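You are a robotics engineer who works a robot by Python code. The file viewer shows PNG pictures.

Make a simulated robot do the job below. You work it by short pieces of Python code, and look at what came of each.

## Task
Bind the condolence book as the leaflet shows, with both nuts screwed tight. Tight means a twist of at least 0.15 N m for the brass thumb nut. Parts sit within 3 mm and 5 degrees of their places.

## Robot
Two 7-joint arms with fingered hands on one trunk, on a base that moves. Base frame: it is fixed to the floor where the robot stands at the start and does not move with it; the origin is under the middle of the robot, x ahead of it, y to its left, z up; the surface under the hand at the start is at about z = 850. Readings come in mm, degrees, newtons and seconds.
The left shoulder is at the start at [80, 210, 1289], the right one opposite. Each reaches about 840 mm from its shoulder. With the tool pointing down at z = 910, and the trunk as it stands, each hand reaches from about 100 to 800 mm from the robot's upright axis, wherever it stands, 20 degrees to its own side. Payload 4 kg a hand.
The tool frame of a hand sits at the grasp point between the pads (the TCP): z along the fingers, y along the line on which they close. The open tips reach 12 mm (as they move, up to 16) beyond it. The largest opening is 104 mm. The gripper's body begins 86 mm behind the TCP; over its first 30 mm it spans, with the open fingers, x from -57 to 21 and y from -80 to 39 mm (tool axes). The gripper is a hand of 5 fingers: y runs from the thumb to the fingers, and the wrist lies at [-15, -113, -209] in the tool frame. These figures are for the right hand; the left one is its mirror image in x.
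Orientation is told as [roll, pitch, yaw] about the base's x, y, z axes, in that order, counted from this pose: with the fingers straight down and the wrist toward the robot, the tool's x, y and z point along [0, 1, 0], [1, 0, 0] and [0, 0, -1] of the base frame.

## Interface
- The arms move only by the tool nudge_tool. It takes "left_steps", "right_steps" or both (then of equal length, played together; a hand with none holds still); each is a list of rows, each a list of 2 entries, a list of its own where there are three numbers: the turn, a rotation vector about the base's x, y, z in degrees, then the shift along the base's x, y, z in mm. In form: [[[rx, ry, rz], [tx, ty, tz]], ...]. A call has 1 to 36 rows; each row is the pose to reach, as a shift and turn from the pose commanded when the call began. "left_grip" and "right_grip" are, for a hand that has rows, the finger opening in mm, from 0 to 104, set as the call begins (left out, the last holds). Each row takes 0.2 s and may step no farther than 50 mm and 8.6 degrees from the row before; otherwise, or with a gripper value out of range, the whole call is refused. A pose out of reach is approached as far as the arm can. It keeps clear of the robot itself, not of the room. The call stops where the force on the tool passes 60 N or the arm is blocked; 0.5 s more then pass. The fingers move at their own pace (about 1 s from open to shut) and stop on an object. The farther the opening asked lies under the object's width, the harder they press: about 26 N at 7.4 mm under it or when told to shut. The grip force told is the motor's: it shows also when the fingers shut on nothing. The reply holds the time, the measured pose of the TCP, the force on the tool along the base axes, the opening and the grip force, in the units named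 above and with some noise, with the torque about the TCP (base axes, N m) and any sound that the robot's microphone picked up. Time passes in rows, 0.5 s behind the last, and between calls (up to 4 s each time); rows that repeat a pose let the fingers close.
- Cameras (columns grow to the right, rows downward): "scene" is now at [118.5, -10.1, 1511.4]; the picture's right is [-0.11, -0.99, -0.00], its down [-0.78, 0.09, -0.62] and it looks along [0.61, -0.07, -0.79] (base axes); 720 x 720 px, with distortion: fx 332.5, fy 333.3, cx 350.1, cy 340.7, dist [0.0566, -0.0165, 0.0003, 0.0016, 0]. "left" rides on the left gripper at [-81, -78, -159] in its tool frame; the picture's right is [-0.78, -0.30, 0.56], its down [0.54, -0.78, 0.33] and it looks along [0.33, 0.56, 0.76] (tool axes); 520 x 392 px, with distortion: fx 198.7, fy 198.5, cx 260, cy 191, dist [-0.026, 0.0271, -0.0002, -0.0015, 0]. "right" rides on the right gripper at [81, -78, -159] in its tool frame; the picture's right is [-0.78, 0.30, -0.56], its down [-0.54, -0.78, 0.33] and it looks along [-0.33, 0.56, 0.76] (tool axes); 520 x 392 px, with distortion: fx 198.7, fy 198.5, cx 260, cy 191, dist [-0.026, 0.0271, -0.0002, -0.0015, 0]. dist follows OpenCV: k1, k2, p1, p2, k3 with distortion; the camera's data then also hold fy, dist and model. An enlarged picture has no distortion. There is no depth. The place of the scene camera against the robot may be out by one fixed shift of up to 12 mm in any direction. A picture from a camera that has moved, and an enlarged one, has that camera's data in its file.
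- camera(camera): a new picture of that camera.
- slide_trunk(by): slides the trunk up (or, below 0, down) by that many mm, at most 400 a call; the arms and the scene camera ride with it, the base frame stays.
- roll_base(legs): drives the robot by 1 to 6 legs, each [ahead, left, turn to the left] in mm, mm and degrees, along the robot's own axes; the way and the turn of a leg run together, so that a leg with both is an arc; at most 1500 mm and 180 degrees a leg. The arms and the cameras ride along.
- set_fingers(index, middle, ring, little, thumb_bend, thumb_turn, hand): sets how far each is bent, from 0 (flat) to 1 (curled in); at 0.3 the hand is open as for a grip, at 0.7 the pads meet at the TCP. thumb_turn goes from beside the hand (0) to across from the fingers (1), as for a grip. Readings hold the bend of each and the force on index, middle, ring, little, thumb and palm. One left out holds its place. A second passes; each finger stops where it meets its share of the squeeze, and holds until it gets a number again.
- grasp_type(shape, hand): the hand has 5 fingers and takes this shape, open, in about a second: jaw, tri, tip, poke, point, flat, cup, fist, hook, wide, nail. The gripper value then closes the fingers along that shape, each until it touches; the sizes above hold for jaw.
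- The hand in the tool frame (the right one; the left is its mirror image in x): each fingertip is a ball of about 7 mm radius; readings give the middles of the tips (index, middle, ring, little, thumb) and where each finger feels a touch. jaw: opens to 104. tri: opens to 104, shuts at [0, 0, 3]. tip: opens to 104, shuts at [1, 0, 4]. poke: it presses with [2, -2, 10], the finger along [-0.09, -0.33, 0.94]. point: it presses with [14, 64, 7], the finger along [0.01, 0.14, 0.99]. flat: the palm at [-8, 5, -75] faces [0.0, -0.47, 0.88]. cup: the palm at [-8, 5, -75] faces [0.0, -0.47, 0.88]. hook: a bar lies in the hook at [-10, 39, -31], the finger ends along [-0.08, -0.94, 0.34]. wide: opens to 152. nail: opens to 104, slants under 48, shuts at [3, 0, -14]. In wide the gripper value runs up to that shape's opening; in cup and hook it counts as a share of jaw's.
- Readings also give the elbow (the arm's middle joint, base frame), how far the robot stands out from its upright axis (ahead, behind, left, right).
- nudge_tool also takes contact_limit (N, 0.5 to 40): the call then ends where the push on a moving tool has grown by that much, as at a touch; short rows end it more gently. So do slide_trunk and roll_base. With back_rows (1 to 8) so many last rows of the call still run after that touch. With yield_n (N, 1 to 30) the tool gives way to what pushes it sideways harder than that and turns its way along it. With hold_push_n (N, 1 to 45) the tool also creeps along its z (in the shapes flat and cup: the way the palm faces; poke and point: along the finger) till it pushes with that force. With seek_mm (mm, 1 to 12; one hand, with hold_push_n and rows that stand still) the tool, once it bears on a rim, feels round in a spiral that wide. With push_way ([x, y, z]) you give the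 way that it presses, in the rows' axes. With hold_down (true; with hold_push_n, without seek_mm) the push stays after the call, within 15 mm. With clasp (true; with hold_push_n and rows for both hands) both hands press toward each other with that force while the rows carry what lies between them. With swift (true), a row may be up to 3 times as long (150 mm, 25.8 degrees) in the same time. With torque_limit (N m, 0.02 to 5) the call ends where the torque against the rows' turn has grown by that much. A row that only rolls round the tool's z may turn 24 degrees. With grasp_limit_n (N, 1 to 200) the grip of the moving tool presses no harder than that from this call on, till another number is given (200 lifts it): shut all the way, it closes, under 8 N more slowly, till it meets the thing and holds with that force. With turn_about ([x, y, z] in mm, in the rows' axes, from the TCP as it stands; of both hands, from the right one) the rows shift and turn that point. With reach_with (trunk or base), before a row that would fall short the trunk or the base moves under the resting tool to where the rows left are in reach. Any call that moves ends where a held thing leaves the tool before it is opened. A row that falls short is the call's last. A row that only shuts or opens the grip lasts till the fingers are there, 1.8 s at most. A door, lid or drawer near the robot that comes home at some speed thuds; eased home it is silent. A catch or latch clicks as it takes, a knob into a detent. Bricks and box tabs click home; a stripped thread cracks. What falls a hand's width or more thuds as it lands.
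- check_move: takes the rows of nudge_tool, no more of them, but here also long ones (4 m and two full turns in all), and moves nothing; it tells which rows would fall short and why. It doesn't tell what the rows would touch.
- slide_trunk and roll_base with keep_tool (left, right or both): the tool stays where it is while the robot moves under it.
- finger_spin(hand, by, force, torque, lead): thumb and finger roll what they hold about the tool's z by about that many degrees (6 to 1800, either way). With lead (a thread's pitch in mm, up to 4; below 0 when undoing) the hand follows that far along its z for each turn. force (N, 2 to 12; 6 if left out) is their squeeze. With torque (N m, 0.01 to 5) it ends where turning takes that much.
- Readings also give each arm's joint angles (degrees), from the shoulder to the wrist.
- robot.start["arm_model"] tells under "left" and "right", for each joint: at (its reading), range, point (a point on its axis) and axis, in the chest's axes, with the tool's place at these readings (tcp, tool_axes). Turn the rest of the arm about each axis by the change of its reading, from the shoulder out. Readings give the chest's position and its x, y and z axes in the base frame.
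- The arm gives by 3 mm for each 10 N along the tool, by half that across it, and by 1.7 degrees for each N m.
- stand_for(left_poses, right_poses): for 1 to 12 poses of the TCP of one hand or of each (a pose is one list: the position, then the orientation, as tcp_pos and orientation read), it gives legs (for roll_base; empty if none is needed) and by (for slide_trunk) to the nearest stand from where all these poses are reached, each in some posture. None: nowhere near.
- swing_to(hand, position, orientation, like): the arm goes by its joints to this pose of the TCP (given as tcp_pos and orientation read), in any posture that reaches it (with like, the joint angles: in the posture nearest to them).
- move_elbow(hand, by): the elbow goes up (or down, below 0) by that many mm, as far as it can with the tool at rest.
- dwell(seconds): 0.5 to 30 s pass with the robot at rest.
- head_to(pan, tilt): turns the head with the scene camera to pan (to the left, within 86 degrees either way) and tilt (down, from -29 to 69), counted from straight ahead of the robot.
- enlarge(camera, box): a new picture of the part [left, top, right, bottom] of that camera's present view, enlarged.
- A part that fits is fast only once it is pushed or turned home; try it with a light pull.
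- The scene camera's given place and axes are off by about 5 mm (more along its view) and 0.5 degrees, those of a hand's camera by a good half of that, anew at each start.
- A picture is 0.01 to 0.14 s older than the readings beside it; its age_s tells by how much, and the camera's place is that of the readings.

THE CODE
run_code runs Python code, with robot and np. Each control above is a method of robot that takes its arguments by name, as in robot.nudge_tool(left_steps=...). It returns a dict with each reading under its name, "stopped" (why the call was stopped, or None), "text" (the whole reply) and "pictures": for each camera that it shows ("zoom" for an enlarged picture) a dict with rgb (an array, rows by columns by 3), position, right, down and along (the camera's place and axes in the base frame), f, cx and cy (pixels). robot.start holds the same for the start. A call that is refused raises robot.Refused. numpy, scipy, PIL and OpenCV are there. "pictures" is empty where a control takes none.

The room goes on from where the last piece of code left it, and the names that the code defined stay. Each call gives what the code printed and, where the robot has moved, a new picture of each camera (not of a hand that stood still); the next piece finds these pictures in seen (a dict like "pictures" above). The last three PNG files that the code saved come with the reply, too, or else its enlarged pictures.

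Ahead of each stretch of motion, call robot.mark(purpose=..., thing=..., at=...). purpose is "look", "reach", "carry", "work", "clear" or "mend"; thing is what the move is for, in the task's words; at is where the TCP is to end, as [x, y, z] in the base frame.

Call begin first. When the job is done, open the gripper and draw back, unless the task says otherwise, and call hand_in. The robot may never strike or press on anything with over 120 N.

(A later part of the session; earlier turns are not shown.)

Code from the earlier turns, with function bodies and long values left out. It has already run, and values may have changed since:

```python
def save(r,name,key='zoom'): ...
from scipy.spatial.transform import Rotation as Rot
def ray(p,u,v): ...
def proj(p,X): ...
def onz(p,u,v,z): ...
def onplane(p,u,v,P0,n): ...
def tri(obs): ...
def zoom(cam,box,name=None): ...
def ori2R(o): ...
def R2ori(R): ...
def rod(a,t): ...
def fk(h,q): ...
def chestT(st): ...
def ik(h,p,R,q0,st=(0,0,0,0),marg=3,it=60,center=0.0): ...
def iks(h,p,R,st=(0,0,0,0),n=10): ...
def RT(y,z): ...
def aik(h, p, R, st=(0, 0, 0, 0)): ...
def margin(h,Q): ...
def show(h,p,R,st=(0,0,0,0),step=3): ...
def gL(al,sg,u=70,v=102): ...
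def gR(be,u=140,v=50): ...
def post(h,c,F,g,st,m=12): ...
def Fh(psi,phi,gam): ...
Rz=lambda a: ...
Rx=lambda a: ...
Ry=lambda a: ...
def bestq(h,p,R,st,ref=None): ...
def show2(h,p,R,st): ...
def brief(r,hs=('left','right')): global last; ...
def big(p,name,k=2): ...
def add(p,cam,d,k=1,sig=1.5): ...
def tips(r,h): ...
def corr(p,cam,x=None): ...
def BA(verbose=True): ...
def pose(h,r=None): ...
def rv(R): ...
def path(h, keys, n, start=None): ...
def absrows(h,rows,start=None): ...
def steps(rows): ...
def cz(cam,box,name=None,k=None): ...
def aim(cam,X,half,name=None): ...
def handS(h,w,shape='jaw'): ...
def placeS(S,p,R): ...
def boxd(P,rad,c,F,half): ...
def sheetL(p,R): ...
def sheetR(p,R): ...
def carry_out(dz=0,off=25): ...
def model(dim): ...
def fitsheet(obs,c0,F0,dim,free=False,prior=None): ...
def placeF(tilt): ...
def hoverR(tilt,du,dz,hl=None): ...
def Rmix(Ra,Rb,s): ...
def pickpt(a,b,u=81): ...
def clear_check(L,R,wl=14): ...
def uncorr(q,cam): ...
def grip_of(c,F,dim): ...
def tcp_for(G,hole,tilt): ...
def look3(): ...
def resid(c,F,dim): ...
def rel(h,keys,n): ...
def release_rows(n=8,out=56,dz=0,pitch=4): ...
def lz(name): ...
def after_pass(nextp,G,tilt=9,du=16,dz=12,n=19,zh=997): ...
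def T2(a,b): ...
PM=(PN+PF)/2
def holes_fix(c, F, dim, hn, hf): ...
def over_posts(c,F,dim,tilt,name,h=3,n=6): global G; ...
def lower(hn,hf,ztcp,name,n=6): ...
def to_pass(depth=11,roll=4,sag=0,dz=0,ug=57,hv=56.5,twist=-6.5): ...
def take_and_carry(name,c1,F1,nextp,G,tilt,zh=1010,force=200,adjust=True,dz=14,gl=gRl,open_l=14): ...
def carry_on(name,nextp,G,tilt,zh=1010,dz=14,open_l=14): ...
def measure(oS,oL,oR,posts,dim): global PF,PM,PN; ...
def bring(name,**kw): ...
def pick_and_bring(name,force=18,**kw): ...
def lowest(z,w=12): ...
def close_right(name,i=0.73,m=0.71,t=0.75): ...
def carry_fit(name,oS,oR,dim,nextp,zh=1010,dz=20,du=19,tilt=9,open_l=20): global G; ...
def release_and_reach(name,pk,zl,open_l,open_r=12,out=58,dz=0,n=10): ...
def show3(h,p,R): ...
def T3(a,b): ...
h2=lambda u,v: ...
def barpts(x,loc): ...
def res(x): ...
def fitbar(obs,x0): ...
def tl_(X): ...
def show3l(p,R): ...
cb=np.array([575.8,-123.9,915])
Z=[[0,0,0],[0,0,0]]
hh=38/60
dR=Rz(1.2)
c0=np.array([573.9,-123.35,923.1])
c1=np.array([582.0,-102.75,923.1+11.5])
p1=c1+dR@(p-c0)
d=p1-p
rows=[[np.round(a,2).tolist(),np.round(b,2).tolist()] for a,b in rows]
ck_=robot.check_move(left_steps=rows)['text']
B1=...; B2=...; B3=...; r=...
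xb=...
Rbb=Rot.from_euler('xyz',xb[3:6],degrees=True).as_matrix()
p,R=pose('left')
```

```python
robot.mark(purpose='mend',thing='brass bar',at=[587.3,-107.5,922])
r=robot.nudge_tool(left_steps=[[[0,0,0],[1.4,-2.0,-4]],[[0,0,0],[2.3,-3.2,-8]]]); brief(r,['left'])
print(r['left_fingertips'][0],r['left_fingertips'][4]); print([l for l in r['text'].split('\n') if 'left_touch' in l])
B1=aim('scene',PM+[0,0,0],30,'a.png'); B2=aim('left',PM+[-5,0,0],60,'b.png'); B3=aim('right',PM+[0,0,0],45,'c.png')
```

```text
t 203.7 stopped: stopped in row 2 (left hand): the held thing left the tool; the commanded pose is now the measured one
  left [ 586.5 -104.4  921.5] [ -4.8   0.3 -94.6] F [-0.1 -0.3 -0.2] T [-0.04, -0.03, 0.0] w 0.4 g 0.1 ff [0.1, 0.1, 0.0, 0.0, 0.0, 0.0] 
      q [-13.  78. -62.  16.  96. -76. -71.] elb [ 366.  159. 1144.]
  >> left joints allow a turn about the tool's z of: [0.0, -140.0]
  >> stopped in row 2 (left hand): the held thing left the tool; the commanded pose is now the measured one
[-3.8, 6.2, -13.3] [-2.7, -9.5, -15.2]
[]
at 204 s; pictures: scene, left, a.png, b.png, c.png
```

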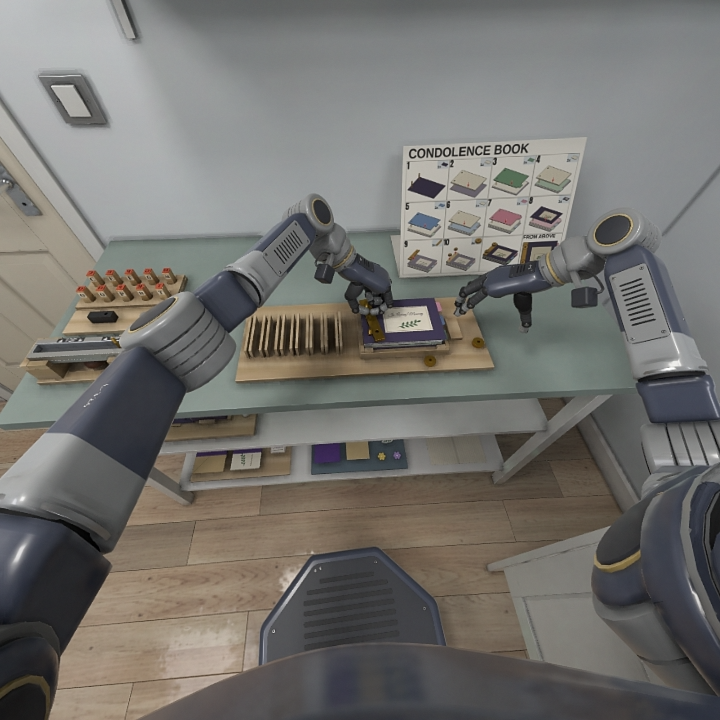

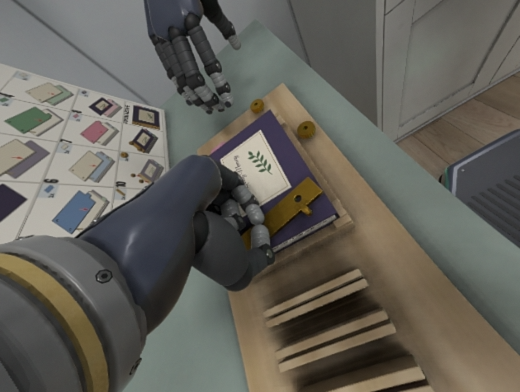

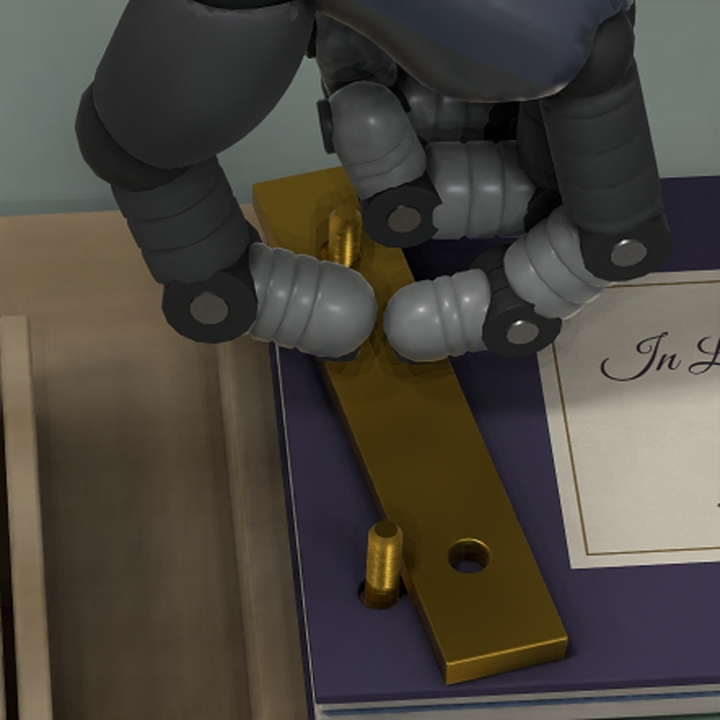

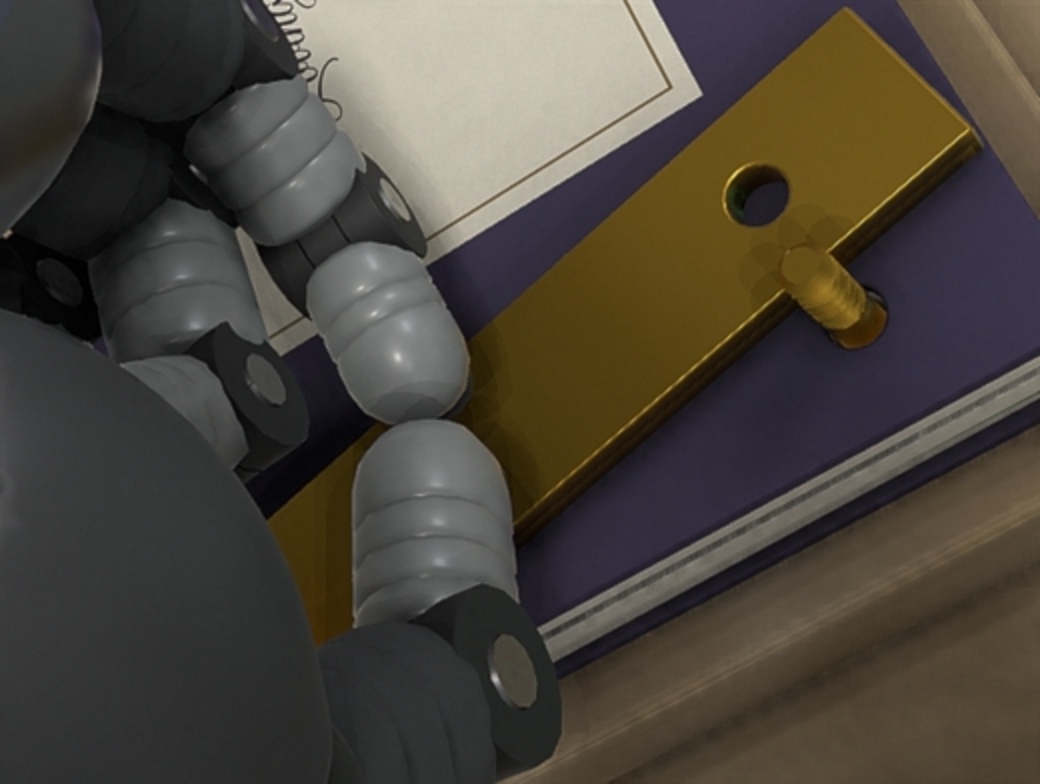

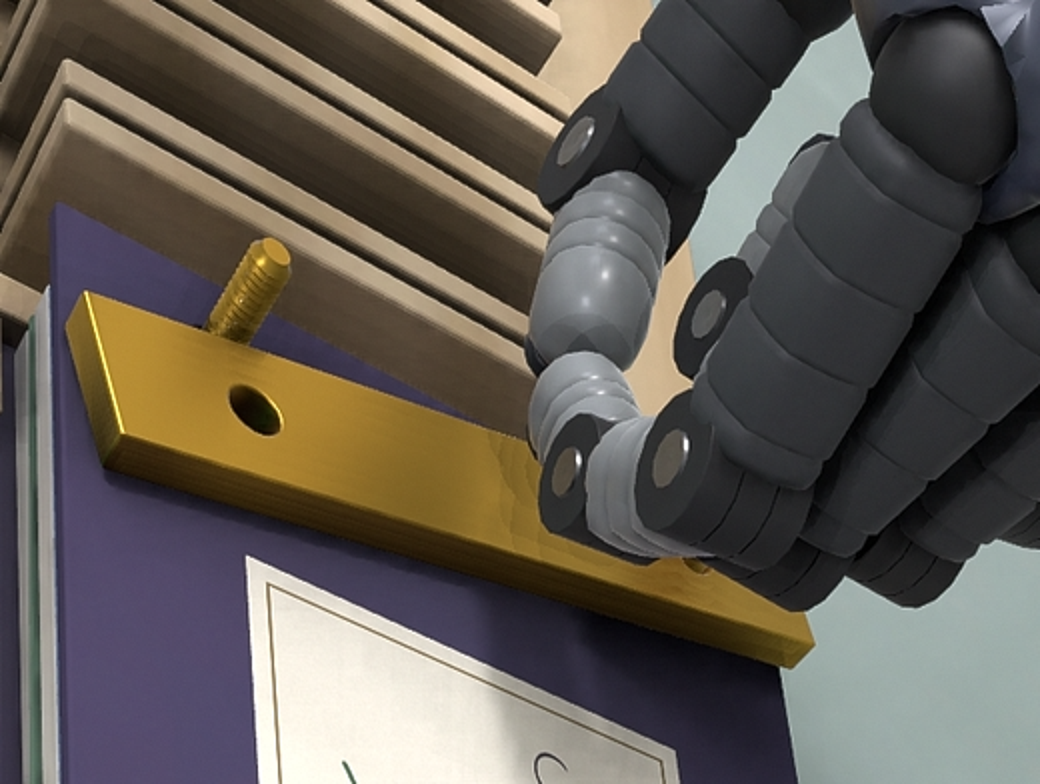

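```python
xb=fitbar([(B1,1,(-1,1,1),(448,663)),(B1,1,(-1,1,-1),(447,683)),(B1,1,(-1,-1,1),(567,637)),(B1,1,(-1,-1,-1),(565,657)),(B1,1,(-hh,0,1),(468,555)),(B1,1,(1,1,1),(253,184)),
 (B3,2,(-1,1,1),(86,292)),(B3,2,(-1,1,-1),(66,327)),(B3,2,(-1,-1,1),(124,436)),(B3,2,(-1,-1,-1),(105,467)),(B3,2,(-hh,0,1),(256,409)),(B3,2,(1,-1,1),(815,644)),(B3,2,(1,-1,-1),(792,668))],[582,-110,913,0,0,8])
Rbb=Rot.from_euler('xyz',xb[3:6],degrees=True).as_matrix()
print('holes',barpts(xb,[[-38,0,2.6],[38,0,2.6]]), tri([(B1,468,555),(B3,*h2(256,409))]))
print('post N',tri([(B1,385,528),(B3,*h2(275,254))]),'post F',onz(B1,345,211,927))
print('near end',barpts(xb,[[-60,10.9,-2.6],[-60,-10.9,-2.6],[-51,0,0]]))
p,R=pose('left'); T=tips(last,'left')[[0,4]]; print(T)
for n,a,b in [('idx',(420,323),(584,403)),('th',(335,318),(591,315))]: print(n,tri([(B1,*a),(B3,*h2(*b))]))
# hole diameter
print(np.linalg.norm(onz(B1,446,555,916)-onz(B1,491,555,916)), np.linalg.norm(onz(B1,367,560,921)-onz(B1,402,560,921)))
```

```text
bar [ 582.5 -109.5  913.9   -0.8    0.2    8.8] res [1.2 1.  1.5 2.4 0.8 2.5 0.8 3.7 0.4 1.7 1.3 1.8 4.6 0.7 3.2 0.  3.8 0.  3.3 0.6 2.7 2.3 0.7 1.1 0.3 0.7]
holes [[ 544.9 -115.3  916.7]
 [ 620.1 -103.7  916.4]] (array([ 544.9, -115.2,  917.2]), [0.6, 0.6])
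post N (array([ 544. , -100. ,  927.3]), [0.4, 0.4]) post F [ 620.1 -104.1  927. ]
near end [[ 521.5 -107.9  911.4]
 [ 524.8 -129.5  911.7]
 [ 532.1 -117.3  914.1]]
[[ 583.3 -110.4  935. ]
 [ 585.8  -94.9  936.9]]
idx (array([ 584.3, -112. ,  935.3]), [0.9, 0.9])
th (array([586.4, -97. , 936.9]), [1.4, 1.4])
7.86954414523374 6.058667650054342
at 204 s; pictures: none, as the robot has not moved
```

```python
p,R=pose('left')
Rk=ori2R([0,-1.1,-81.4]); gk=np.array([-1.7,-1.0,-14.8])
pk=np.array([531.6,-115.8,0])-Rk@gk; pk[2]=907.0; print(pk)
rows=path('left',[(2,p+[-12,-2,6],Rmix(R,Rk,.25)),(5,np.r_[pk[:2]+[1,0],927],Rk),(8,pk,Rk)],8)
for (a,Ra) in absrows('left',rows): print(a.round(1),(a+Ra@np.array([-0.7,-24.5,-6])).round(1))
ck_=robot.check_move(left_steps=rows)['text']; print(ck_)
robot.mark(purpose='mend',thing='brass bar',at=[round(pk[0],1),round(pk[1],1),904.])
r=robot.nudge_tool(left_steps=rows,left_grip=33); brief(r,['left'])
print(r['left_fingertips'][0],r['left_fingertips'][4],tips(r,'left')[[0,4]])
ce=np.array([540,-112,918.])
B1=aim('scene',ce,30,'a.png'); B2=aim('left',ce,60,'b.png'); B3=aim('right',ce,40,'c.png')
```

```text
[ 533.5 -116.8  907. ]
[ 582.5 -105.   924.5] [583.8 -80.6 930.6]
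[ 574.5 -106.4  927.5] [574.7 -81.9 933.6]
[ 560.7 -109.8  927.4] [559.3 -85.3 933.3]
[ 543.4 -114.4  927.3] [539.9 -90.1 932.9]
[ 534.5 -116.8  927. ] [530.1 -92.6 932.5]
[ 533.9 -116.8  921.7] [529.5 -92.6 927.2]
[ 533.6 -116.8  912.1] [529.2 -92.6 917.6]
[ 533.5 -116.8  907. ] [529.1 -92.6 912.5]
every row is in reach
left fingertips at the last pose, as now bent (base frame): [[531.0, -123.0, 921.0], [542.0, -111.0, 955.0], [557.0, -105.0, 962.0], [568.0, -102.0, 969.0], [530.0, -108.0, 922.0]]
t 206.2 stopped: None
  left [ 534.4 -117.7  907.7] [  0.1  -0.8 -81.5] F [ 0.8  0.8 -0.2] T [0.01, -0.02, 0.0] w 31.4 g 0.1 ff [0.0, 0.1, 0.0, 0.0, 0.0, 0.0] 
      q [  3.  66. -71.  58.  81. -61. -36.] elb [ 349.  244. 1092.]
  >> left joints allow a turn about the tool's z of: [50.0, -150.0]
[-1.4, 23.0, -13.1] [-2.1, -23.8, -14.7] [[ 536.4 -140.5  921.1]
 [ 528.7  -94.3  922.1]]
at 206 s; pictures: scene, left, a.png, b.png, c.png
```

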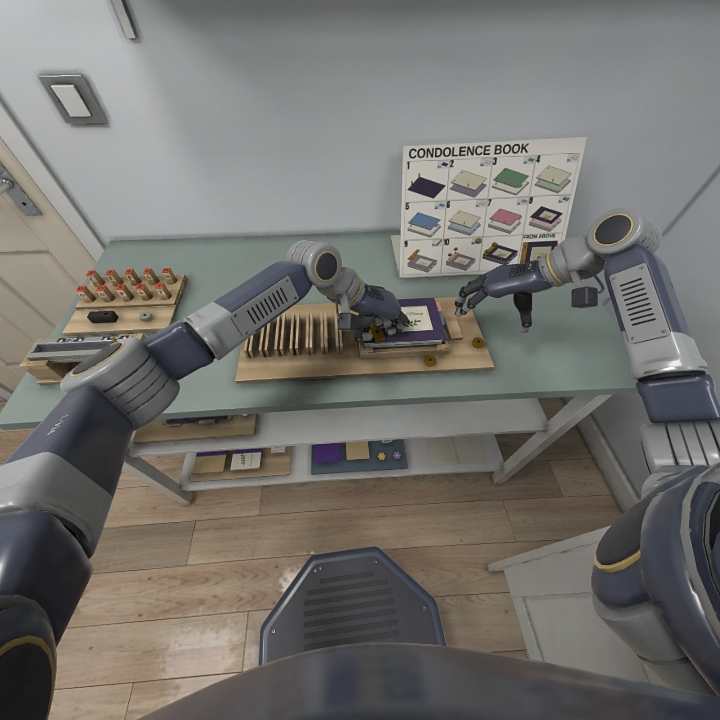

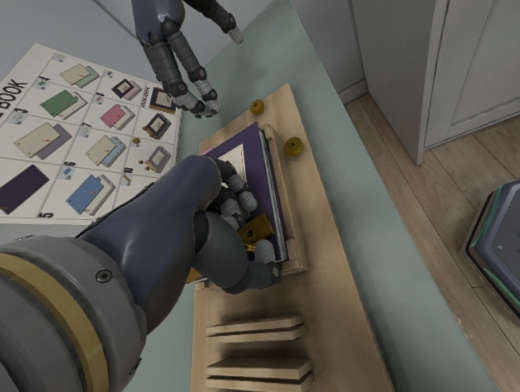

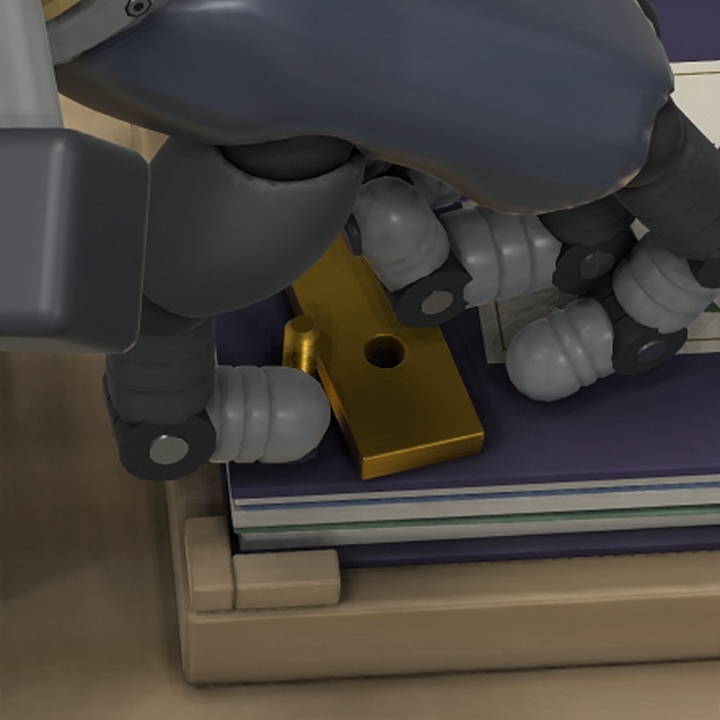

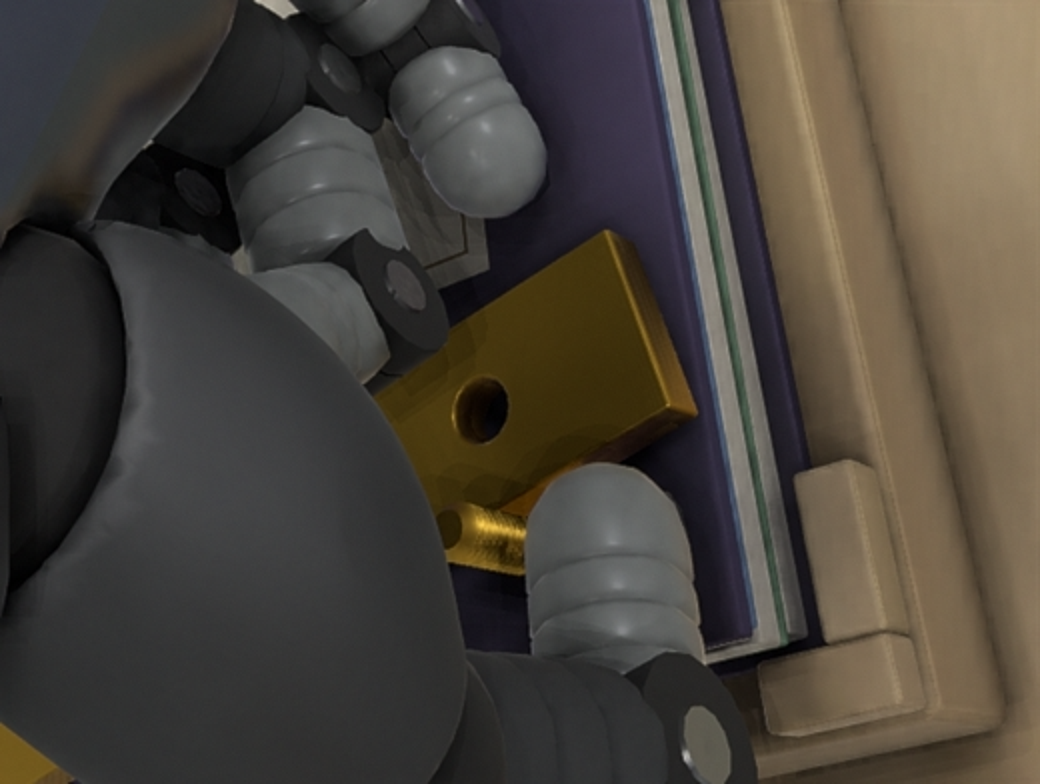

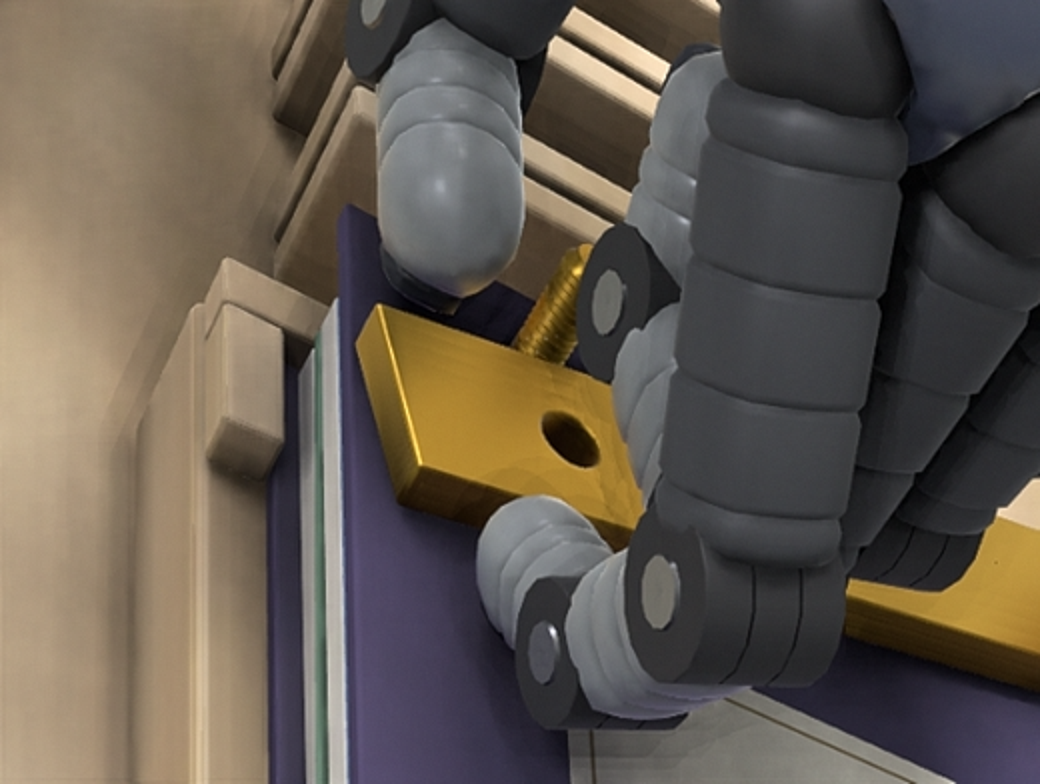

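```python
robot.mark(purpose='reach',thing='brass bar',at=[533.8,-116.0,903.8])
r=robot.nudge_tool(left_steps=[[[-0.4,0,0],[-0.4,1.6,0]]]*3,hold_push_n=3); brief(r,['left'])
print([l for l in r['text'].split('\n') if 'left_touch' in l])
if r['left_tcp_pos'][2]<905.5:
    r=robot.nudge_tool(left_steps=[Z]*3,left_grip=0,grasp_limit_n=8,hold_push_n=3); brief(r,['left'])
    print(r['left_fingertips'][0],r['left_fingertips'][4],tips(r,'left')[[0,4]]); print([l for l in r['text'].split('\n') if 'left_touch' in l])
B1=aim('scene',ce,30,'a.png'); B2=aim('left',ce,60,'b.png'); B3=aim('right',ce,40,'c.png')
```

```text
t 207.3 stopped: None
  left [ 533.4 -115.5  904.2] [  0.1  -1.5 -81.1] F [-0.1  1.4  0.3] T [0.0, 0.01, 0.02] w 31.8 g 0.0 ff [1.0, 0.1, 0.1, 0.0, 0.4, 0.1] 
      q [  4.  66. -71.  59.  81. -60. -36.] elb [ 351.  248. 1090.]
  >> left joints allow a turn about the tool's z of: [50.0, -150.0]
['left_touch: [[-5.9, 20.0, -5.9], -, -, -, -]']
t 208.8 stopped: None
  left [ 533.3 -115.4  903.7] [  0.1  -1.5 -81.1] F [0.3 0.8 3.2] T [-0.01, 0.0, 0.01] w 17.7 g 8.2 ff [9.5, 0.0, 0.0, 0.1, 8.3, 0.1] 
      q [  4.  66. -71.  59.  81. -60. -36.] elb [ 351.  248. 1090.]
  >> left joints allow a turn about the tool's z of: [50.0, -150.0]
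[-3.1, 16.1, -14.6] [-2.5, -16.8, -15.1] [[ 532.6 -131.4  918.7]
 [ 528.1  -98.8  918.4]]
['left_touch: [[-1.0, 9.9, -9.2], -, -, -, [-0.2, -11.4, -9.5]]']
at 209 s; pictures: scene, left, a.png, b.png, c.png
```

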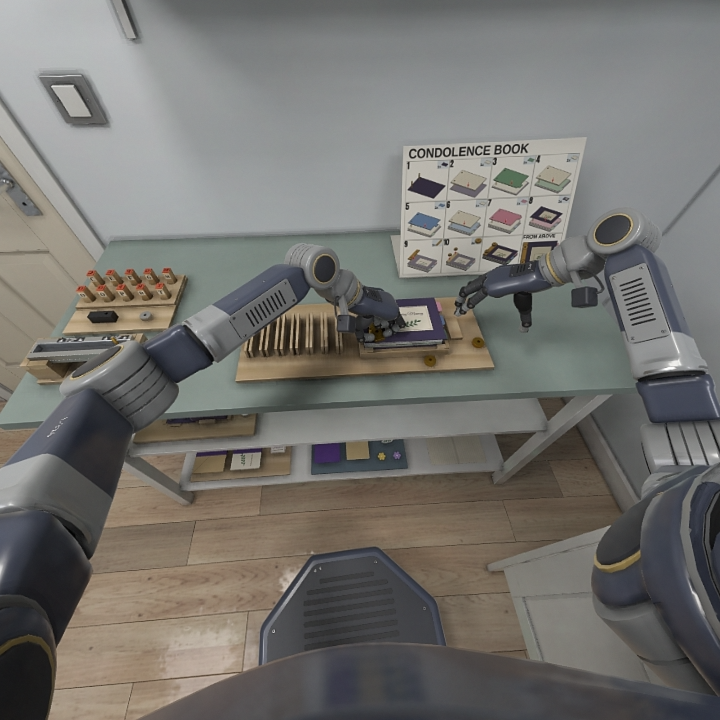

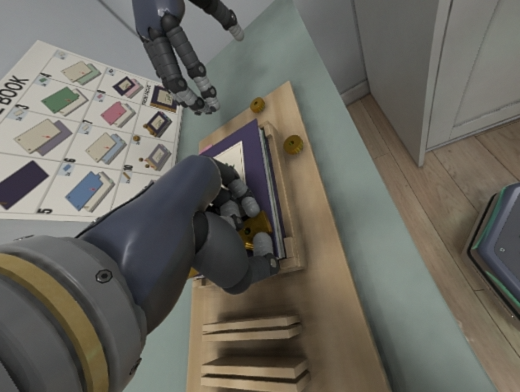

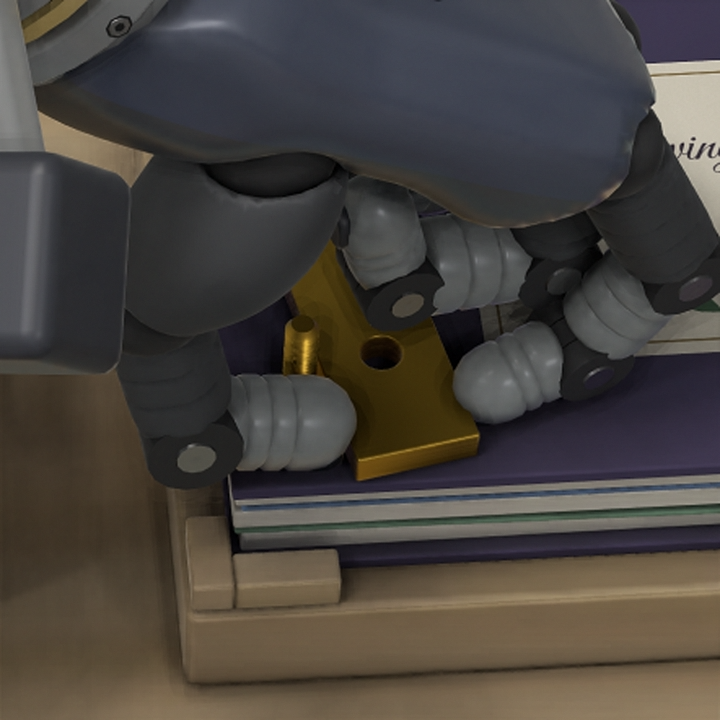

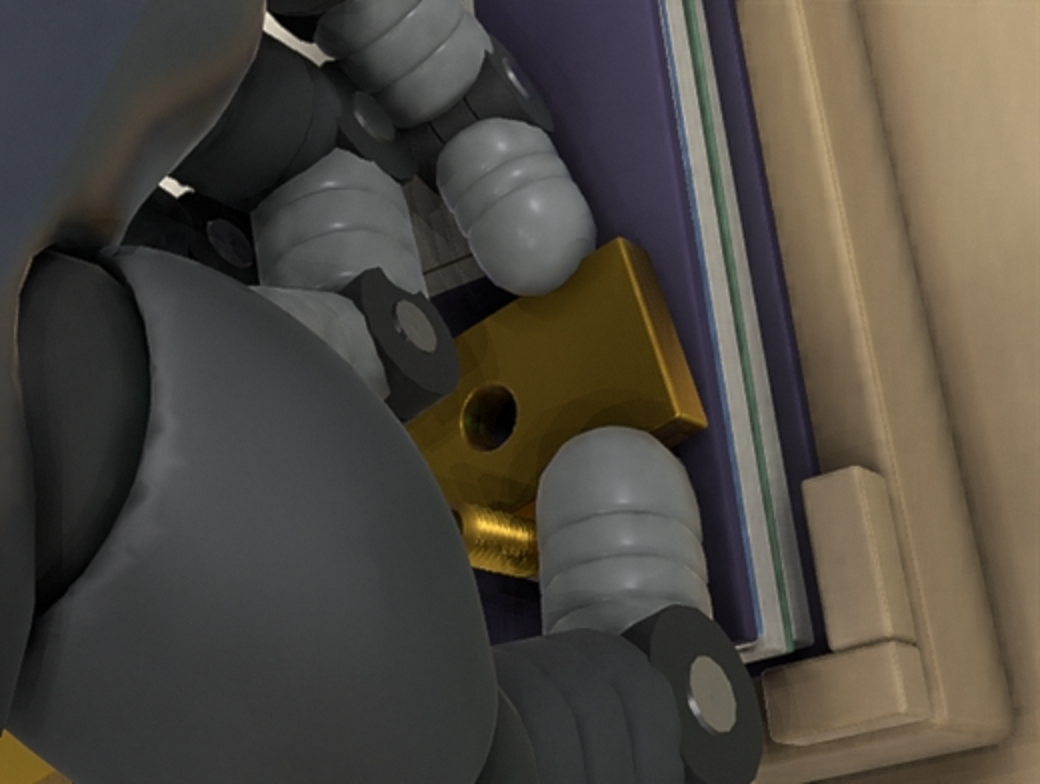

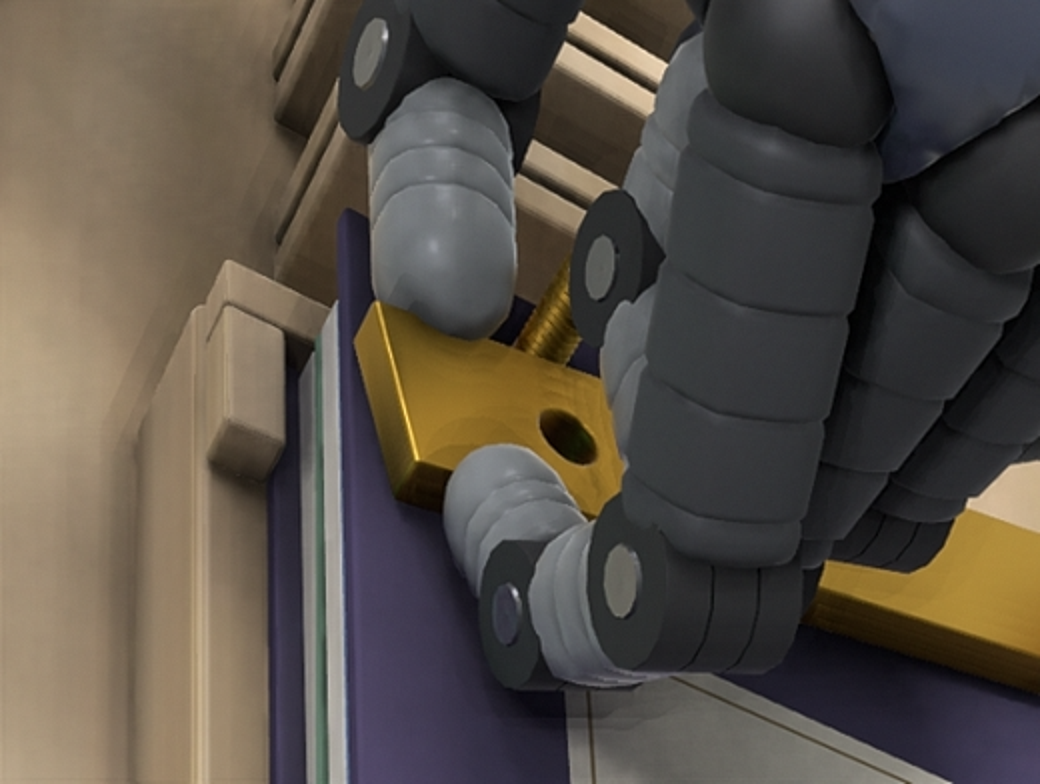

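```python
def barT(th,ps):
    Rb=Rz(ps)@Ry(th); t=np.radians(th)
    return np.array([620.1,-103.9,911.3+2.6*np.cos(t)+22*np.sin(t)])-Rb@np.array([38,0,0]),Rb
p,R=pose('left'); cb0,Rb0=barT(0,8.1); gP=Rb0.T@(p-cb0); gR=Rb0.T@R
def handT(th,ps):
    c,Rb=barT(th,ps); return c+Rb@gP,Rb@gR
def mkrows(seq,p0,R0,off=(0,0,0)):
    return [[rv(handT(*s)[1]@R0.T).round(2).tolist(),(handT(*s)[0]-p0+off).round(2).tolist()] for s in seq]
seq=[(3,8.3),(7.5,8.3),(11.5,8.0),(12.3,2.8),(12.3,-2.9)]
rows=mkrows(seq,p,R,(0,0,1.0)); print(rows, Ry(10)@[1,0,0])
ck_=robot.check_move(left_steps=rows)['text']; print(ck_)
if 'every row is in reach' in ck_:
    robot.mark(purpose='carry',thing='brass bar',at=handT(*seq[-1])[0].round(1).tolist())
    r=robot.nudge_tool(left_steps=rows); brief(r,['left'])
    print(r['left_fingertips'][0],r['left_fingertips'][4]); print([l for l in r['text'].split('\n') if 'left_touch' in l]); print('aim',handT(*seq[-1])[0])
    ce=np.array([545,-102,930.])
    B1=aim('scene',ce,30,'a.png'); B2=aim('left',ce,60,'b.png'); B3=aim('right',ce,40,'c.png')
```

```text
[[[-0.43, 2.97, 0.2], [-0.37, -0.36, 6.74]], [[-1.07, 7.42, 0.2], [-0.54, -0.39, 15.36]], [[-1.61, 11.39, -0.1], [-0.29, 0.11, 22.99]], [[-1.17, 12.25, -5.28], [-0.85, 8.06, 24.51]], [[-0.56, 12.31, -10.96], [-0.76, 16.78, 24.51]]] [ 1.   0.  -0.2]
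every row is in reach
left fingertips at the last pose, as now bent (base frame): [[533.0, -114.0, 942.0], [553.0, -94.0, 976.0], [571.0, -92.0, 980.0], [583.0, -91.0, 984.0], [535.0, -81.0, 942.0]]
t 210.4 stopped: None
  left [533.8 -98.3 927.4] [-12.2  -1.5 -92. ] F [-1.4 -0.4 -0.4] T [0.01, -0.02, -0.01] w 16.4 g 8.0 ff [7.2, 0.0, 0.0, 0.0, 7.1, 0.1] 
      q [ -4.  71. -62.  38.  95. -78. -56.] elb [ 362.  211. 1112.]
  >> left joints allow a turn about the tool's z of: [20.0, -150.0]
[-3.1, 15.0, -13.7] [-2.4, -17.1, -15.1]
['left_touch: [[0.2, 9.8, -9.0], -, -, -, [-2.0, -11.6, -9.8]]']
aim [532.5 -98.6 927.2]
at 210 s; pictures: scene, left, a.png, b.png, c.png
```

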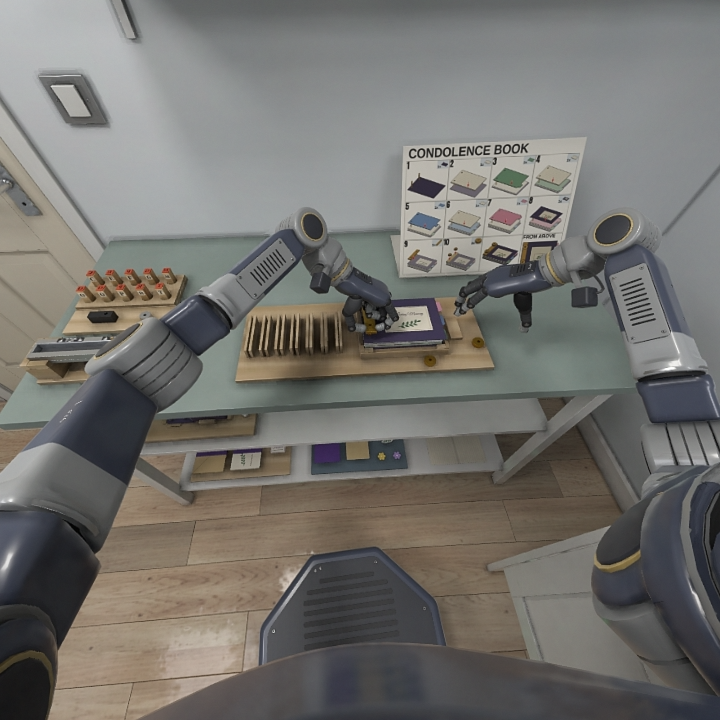

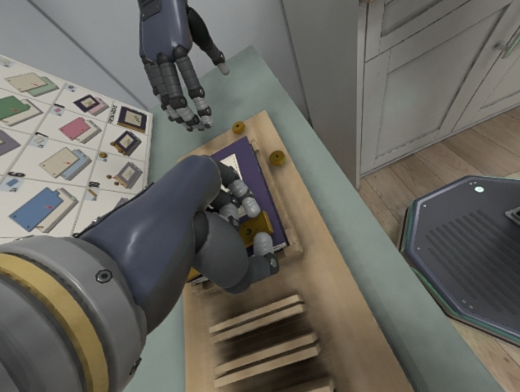

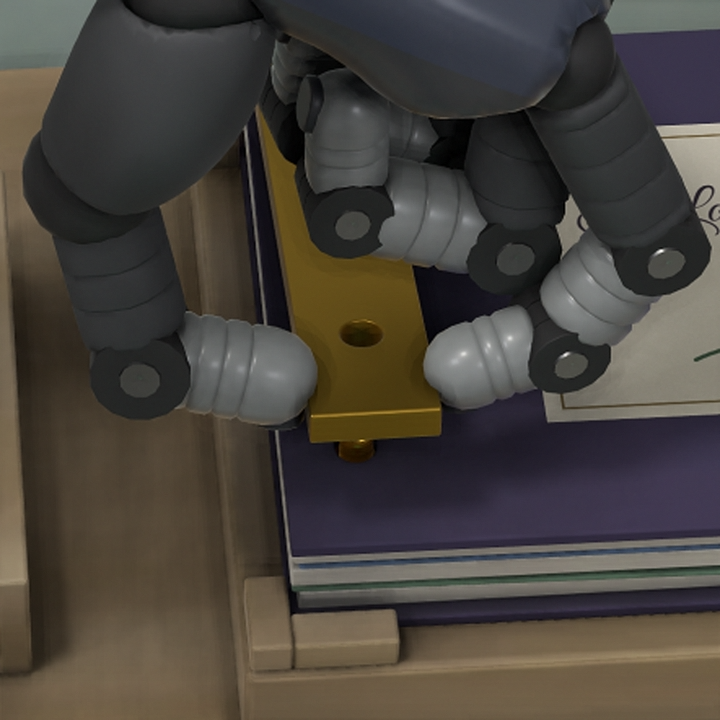

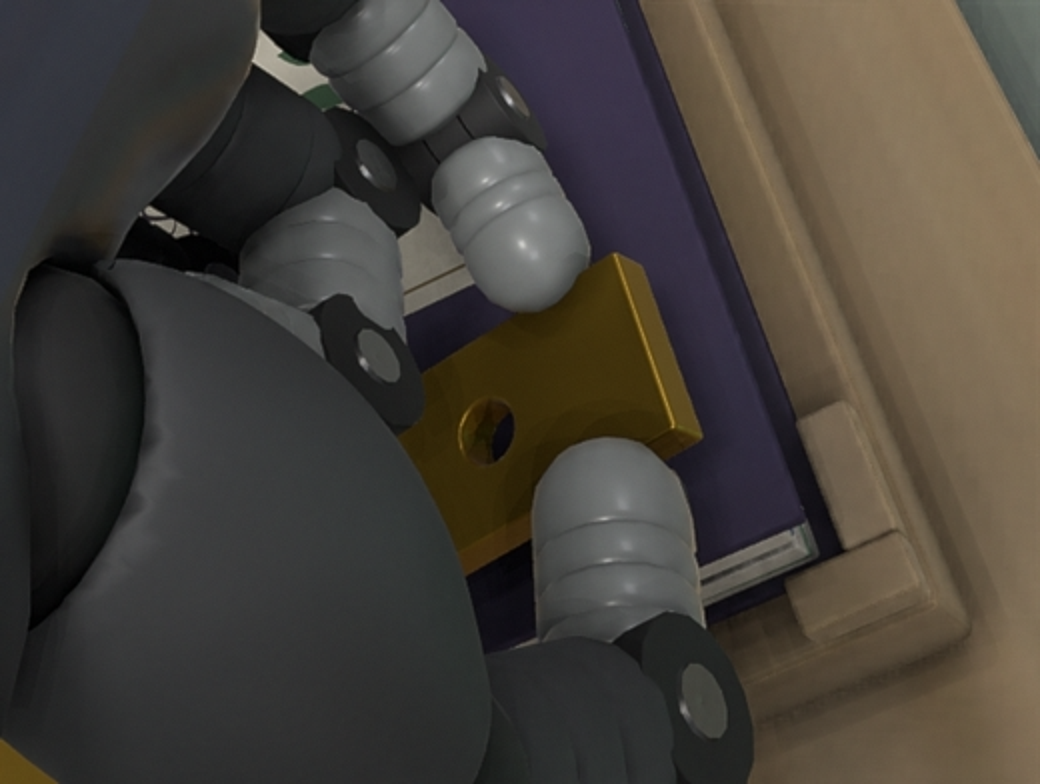

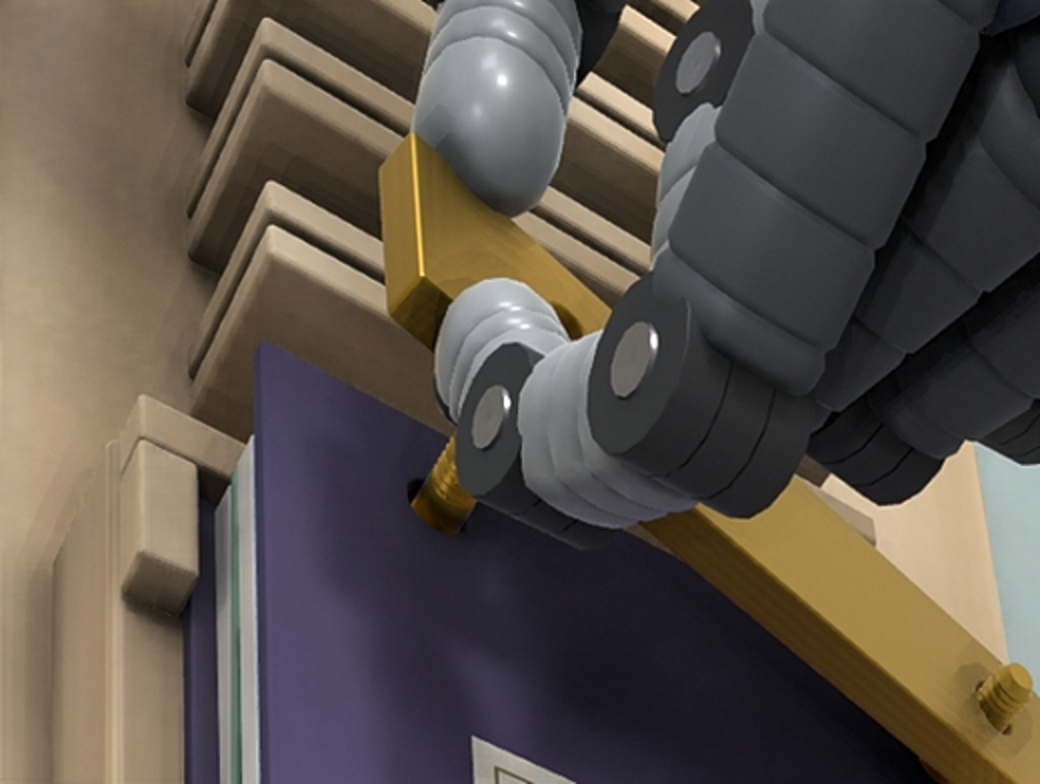

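```python
xb=fitbar([(B1,1,(-1,1,1),(310,416)),(B1,1,(-1,1,-1),(310,443)),(B1,1,(-1,-1,1),(441,407)),(B1,1,(-1,-1,-1),(441,435)),(B1,1,(-hh,0,1),(361,333)),
 (B3,2,(-1,1,1),(414,134)),(B3,2,(-1,1,-1),(379,172)),(B3,2,(-1,-1,1),(423,277)),(B3,2,(-1,-1,-1),(388,313)),(B3,2,(hh,0,1),(998,713))],[582,-102,926,0,12,-3])
print('holes bottom',barpts(xb,[[-38,0,-2.6],[38,0,-2.6]]),'top',barpts(xb,[[-38,0,2.6],[38,0,2.6]]))
hz=barpts(xb,[-38,0,2.6])[2]
print('hole top from scene',onz(B1,361,333,hz),'post base scene',onz(B1,357,451,911.3),'post base right',onz(B3,*h2(437,512),911.3))
print('post axis in the scene picture',proj(B1,[[544,-100.1,z] for z in (911.3,927.3,hz)]).round())
print('post F',onz(B3,*h2(1018,680),927.0))
```

```text
bar [ 583.4 -102.2  926.9   -0.9   11.8   -3.1] res [0.1 1.7 0.1 4.4 0.7 0.6 1.4 4.2 0.5 2.6 5.5 1.3 3.  1.  4.6 0.4 2.7 0.8 1.4 0.2]
holes bottom [[ 545.7 -100.2  932.1]
 [ 620.  -104.2  916.6]] top [[ 546.8 -100.2  937.2]
 [ 621.  -104.2  921.6]]
hole top from scene [ 546.2 -100.   937.2] post base scene [541.3 -99.8 911.3] post base right [ 544.3 -100.   911.3]
post axis in the scene picture [[357. 439.]
 [361. 380.]
 [363. 343.]]
post F [ 620.6 -103.9  927. ]
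at 210 s; pictures: none, as the robot has not moved
```

```python
p0,R0=handT(12.3,-2.9)
seq=[(10.6,-2.9),(8.8,-2.9),(6.2,-2.9),(3.2,-2.9),(0.5,-2.9)]
rows=mkrows(seq,p0,R0,(-1.4,0,0)); print(rows)
robot.mark(purpose='carry',thing='brass bar',at=handT(*seq[-1])[0].round(1).tolist())
r=robot.nudge_tool(left_steps=rows,contact_limit=4); brief(r,['left'])
print(r['left_fingertips'][0],r['left_fingertips'][4]); print([l for l in r['text'].split('\n') if 'left_touch' in l])
ce=np.array([560,-102,918.])
B1=aim('scene',ce,30,'a.png'); B2=aim('left',ce,60,'b.png'); B3=aim('right',ce+[15,0,0],45,'c.png')
```

```text
[[[-0.09, -1.7, -0.0], [-1.62, 0.01, -3.23]], [[-0.18, -3.5, -0.0], [-1.77, 0.02, -6.66]], [[-0.31, -6.09, -0.0], [-1.83, 0.02, -11.64]], [[-0.46, -9.09, -0.0], [-1.67, 0.01, -17.39]], [[-0.6, -11.78, 0.0], [-1.32, -0.0, -22.56]]]
t 211.8 stopped: None
  left [532.  -99.5 904.6] [ -0.5  -1.7 -92.4] F [ 0.4 -0.5 -0.1] T [0.0, -0.01, -0.03] w 16.3 g 8.3 ff [7.2, 0.1, 0.1, 0.0, 7.3, 0.0] 
      q [  3.  66. -68.  53.  88. -68. -53.] elb [ 350.  246. 1092.]
  >> left joints allow a turn about the tool's z of: [40.0, -170.0]
[-3.1, 15.0, -13.7] [-2.4, -17.1, -15.1]
['left_touch: [[-0.2, 10.2, -8.8], -, -, -, [-0.1, -12.4, -9.1]]']
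at 212 s; pictures: scene, left, a.png, b.png, c.png
```

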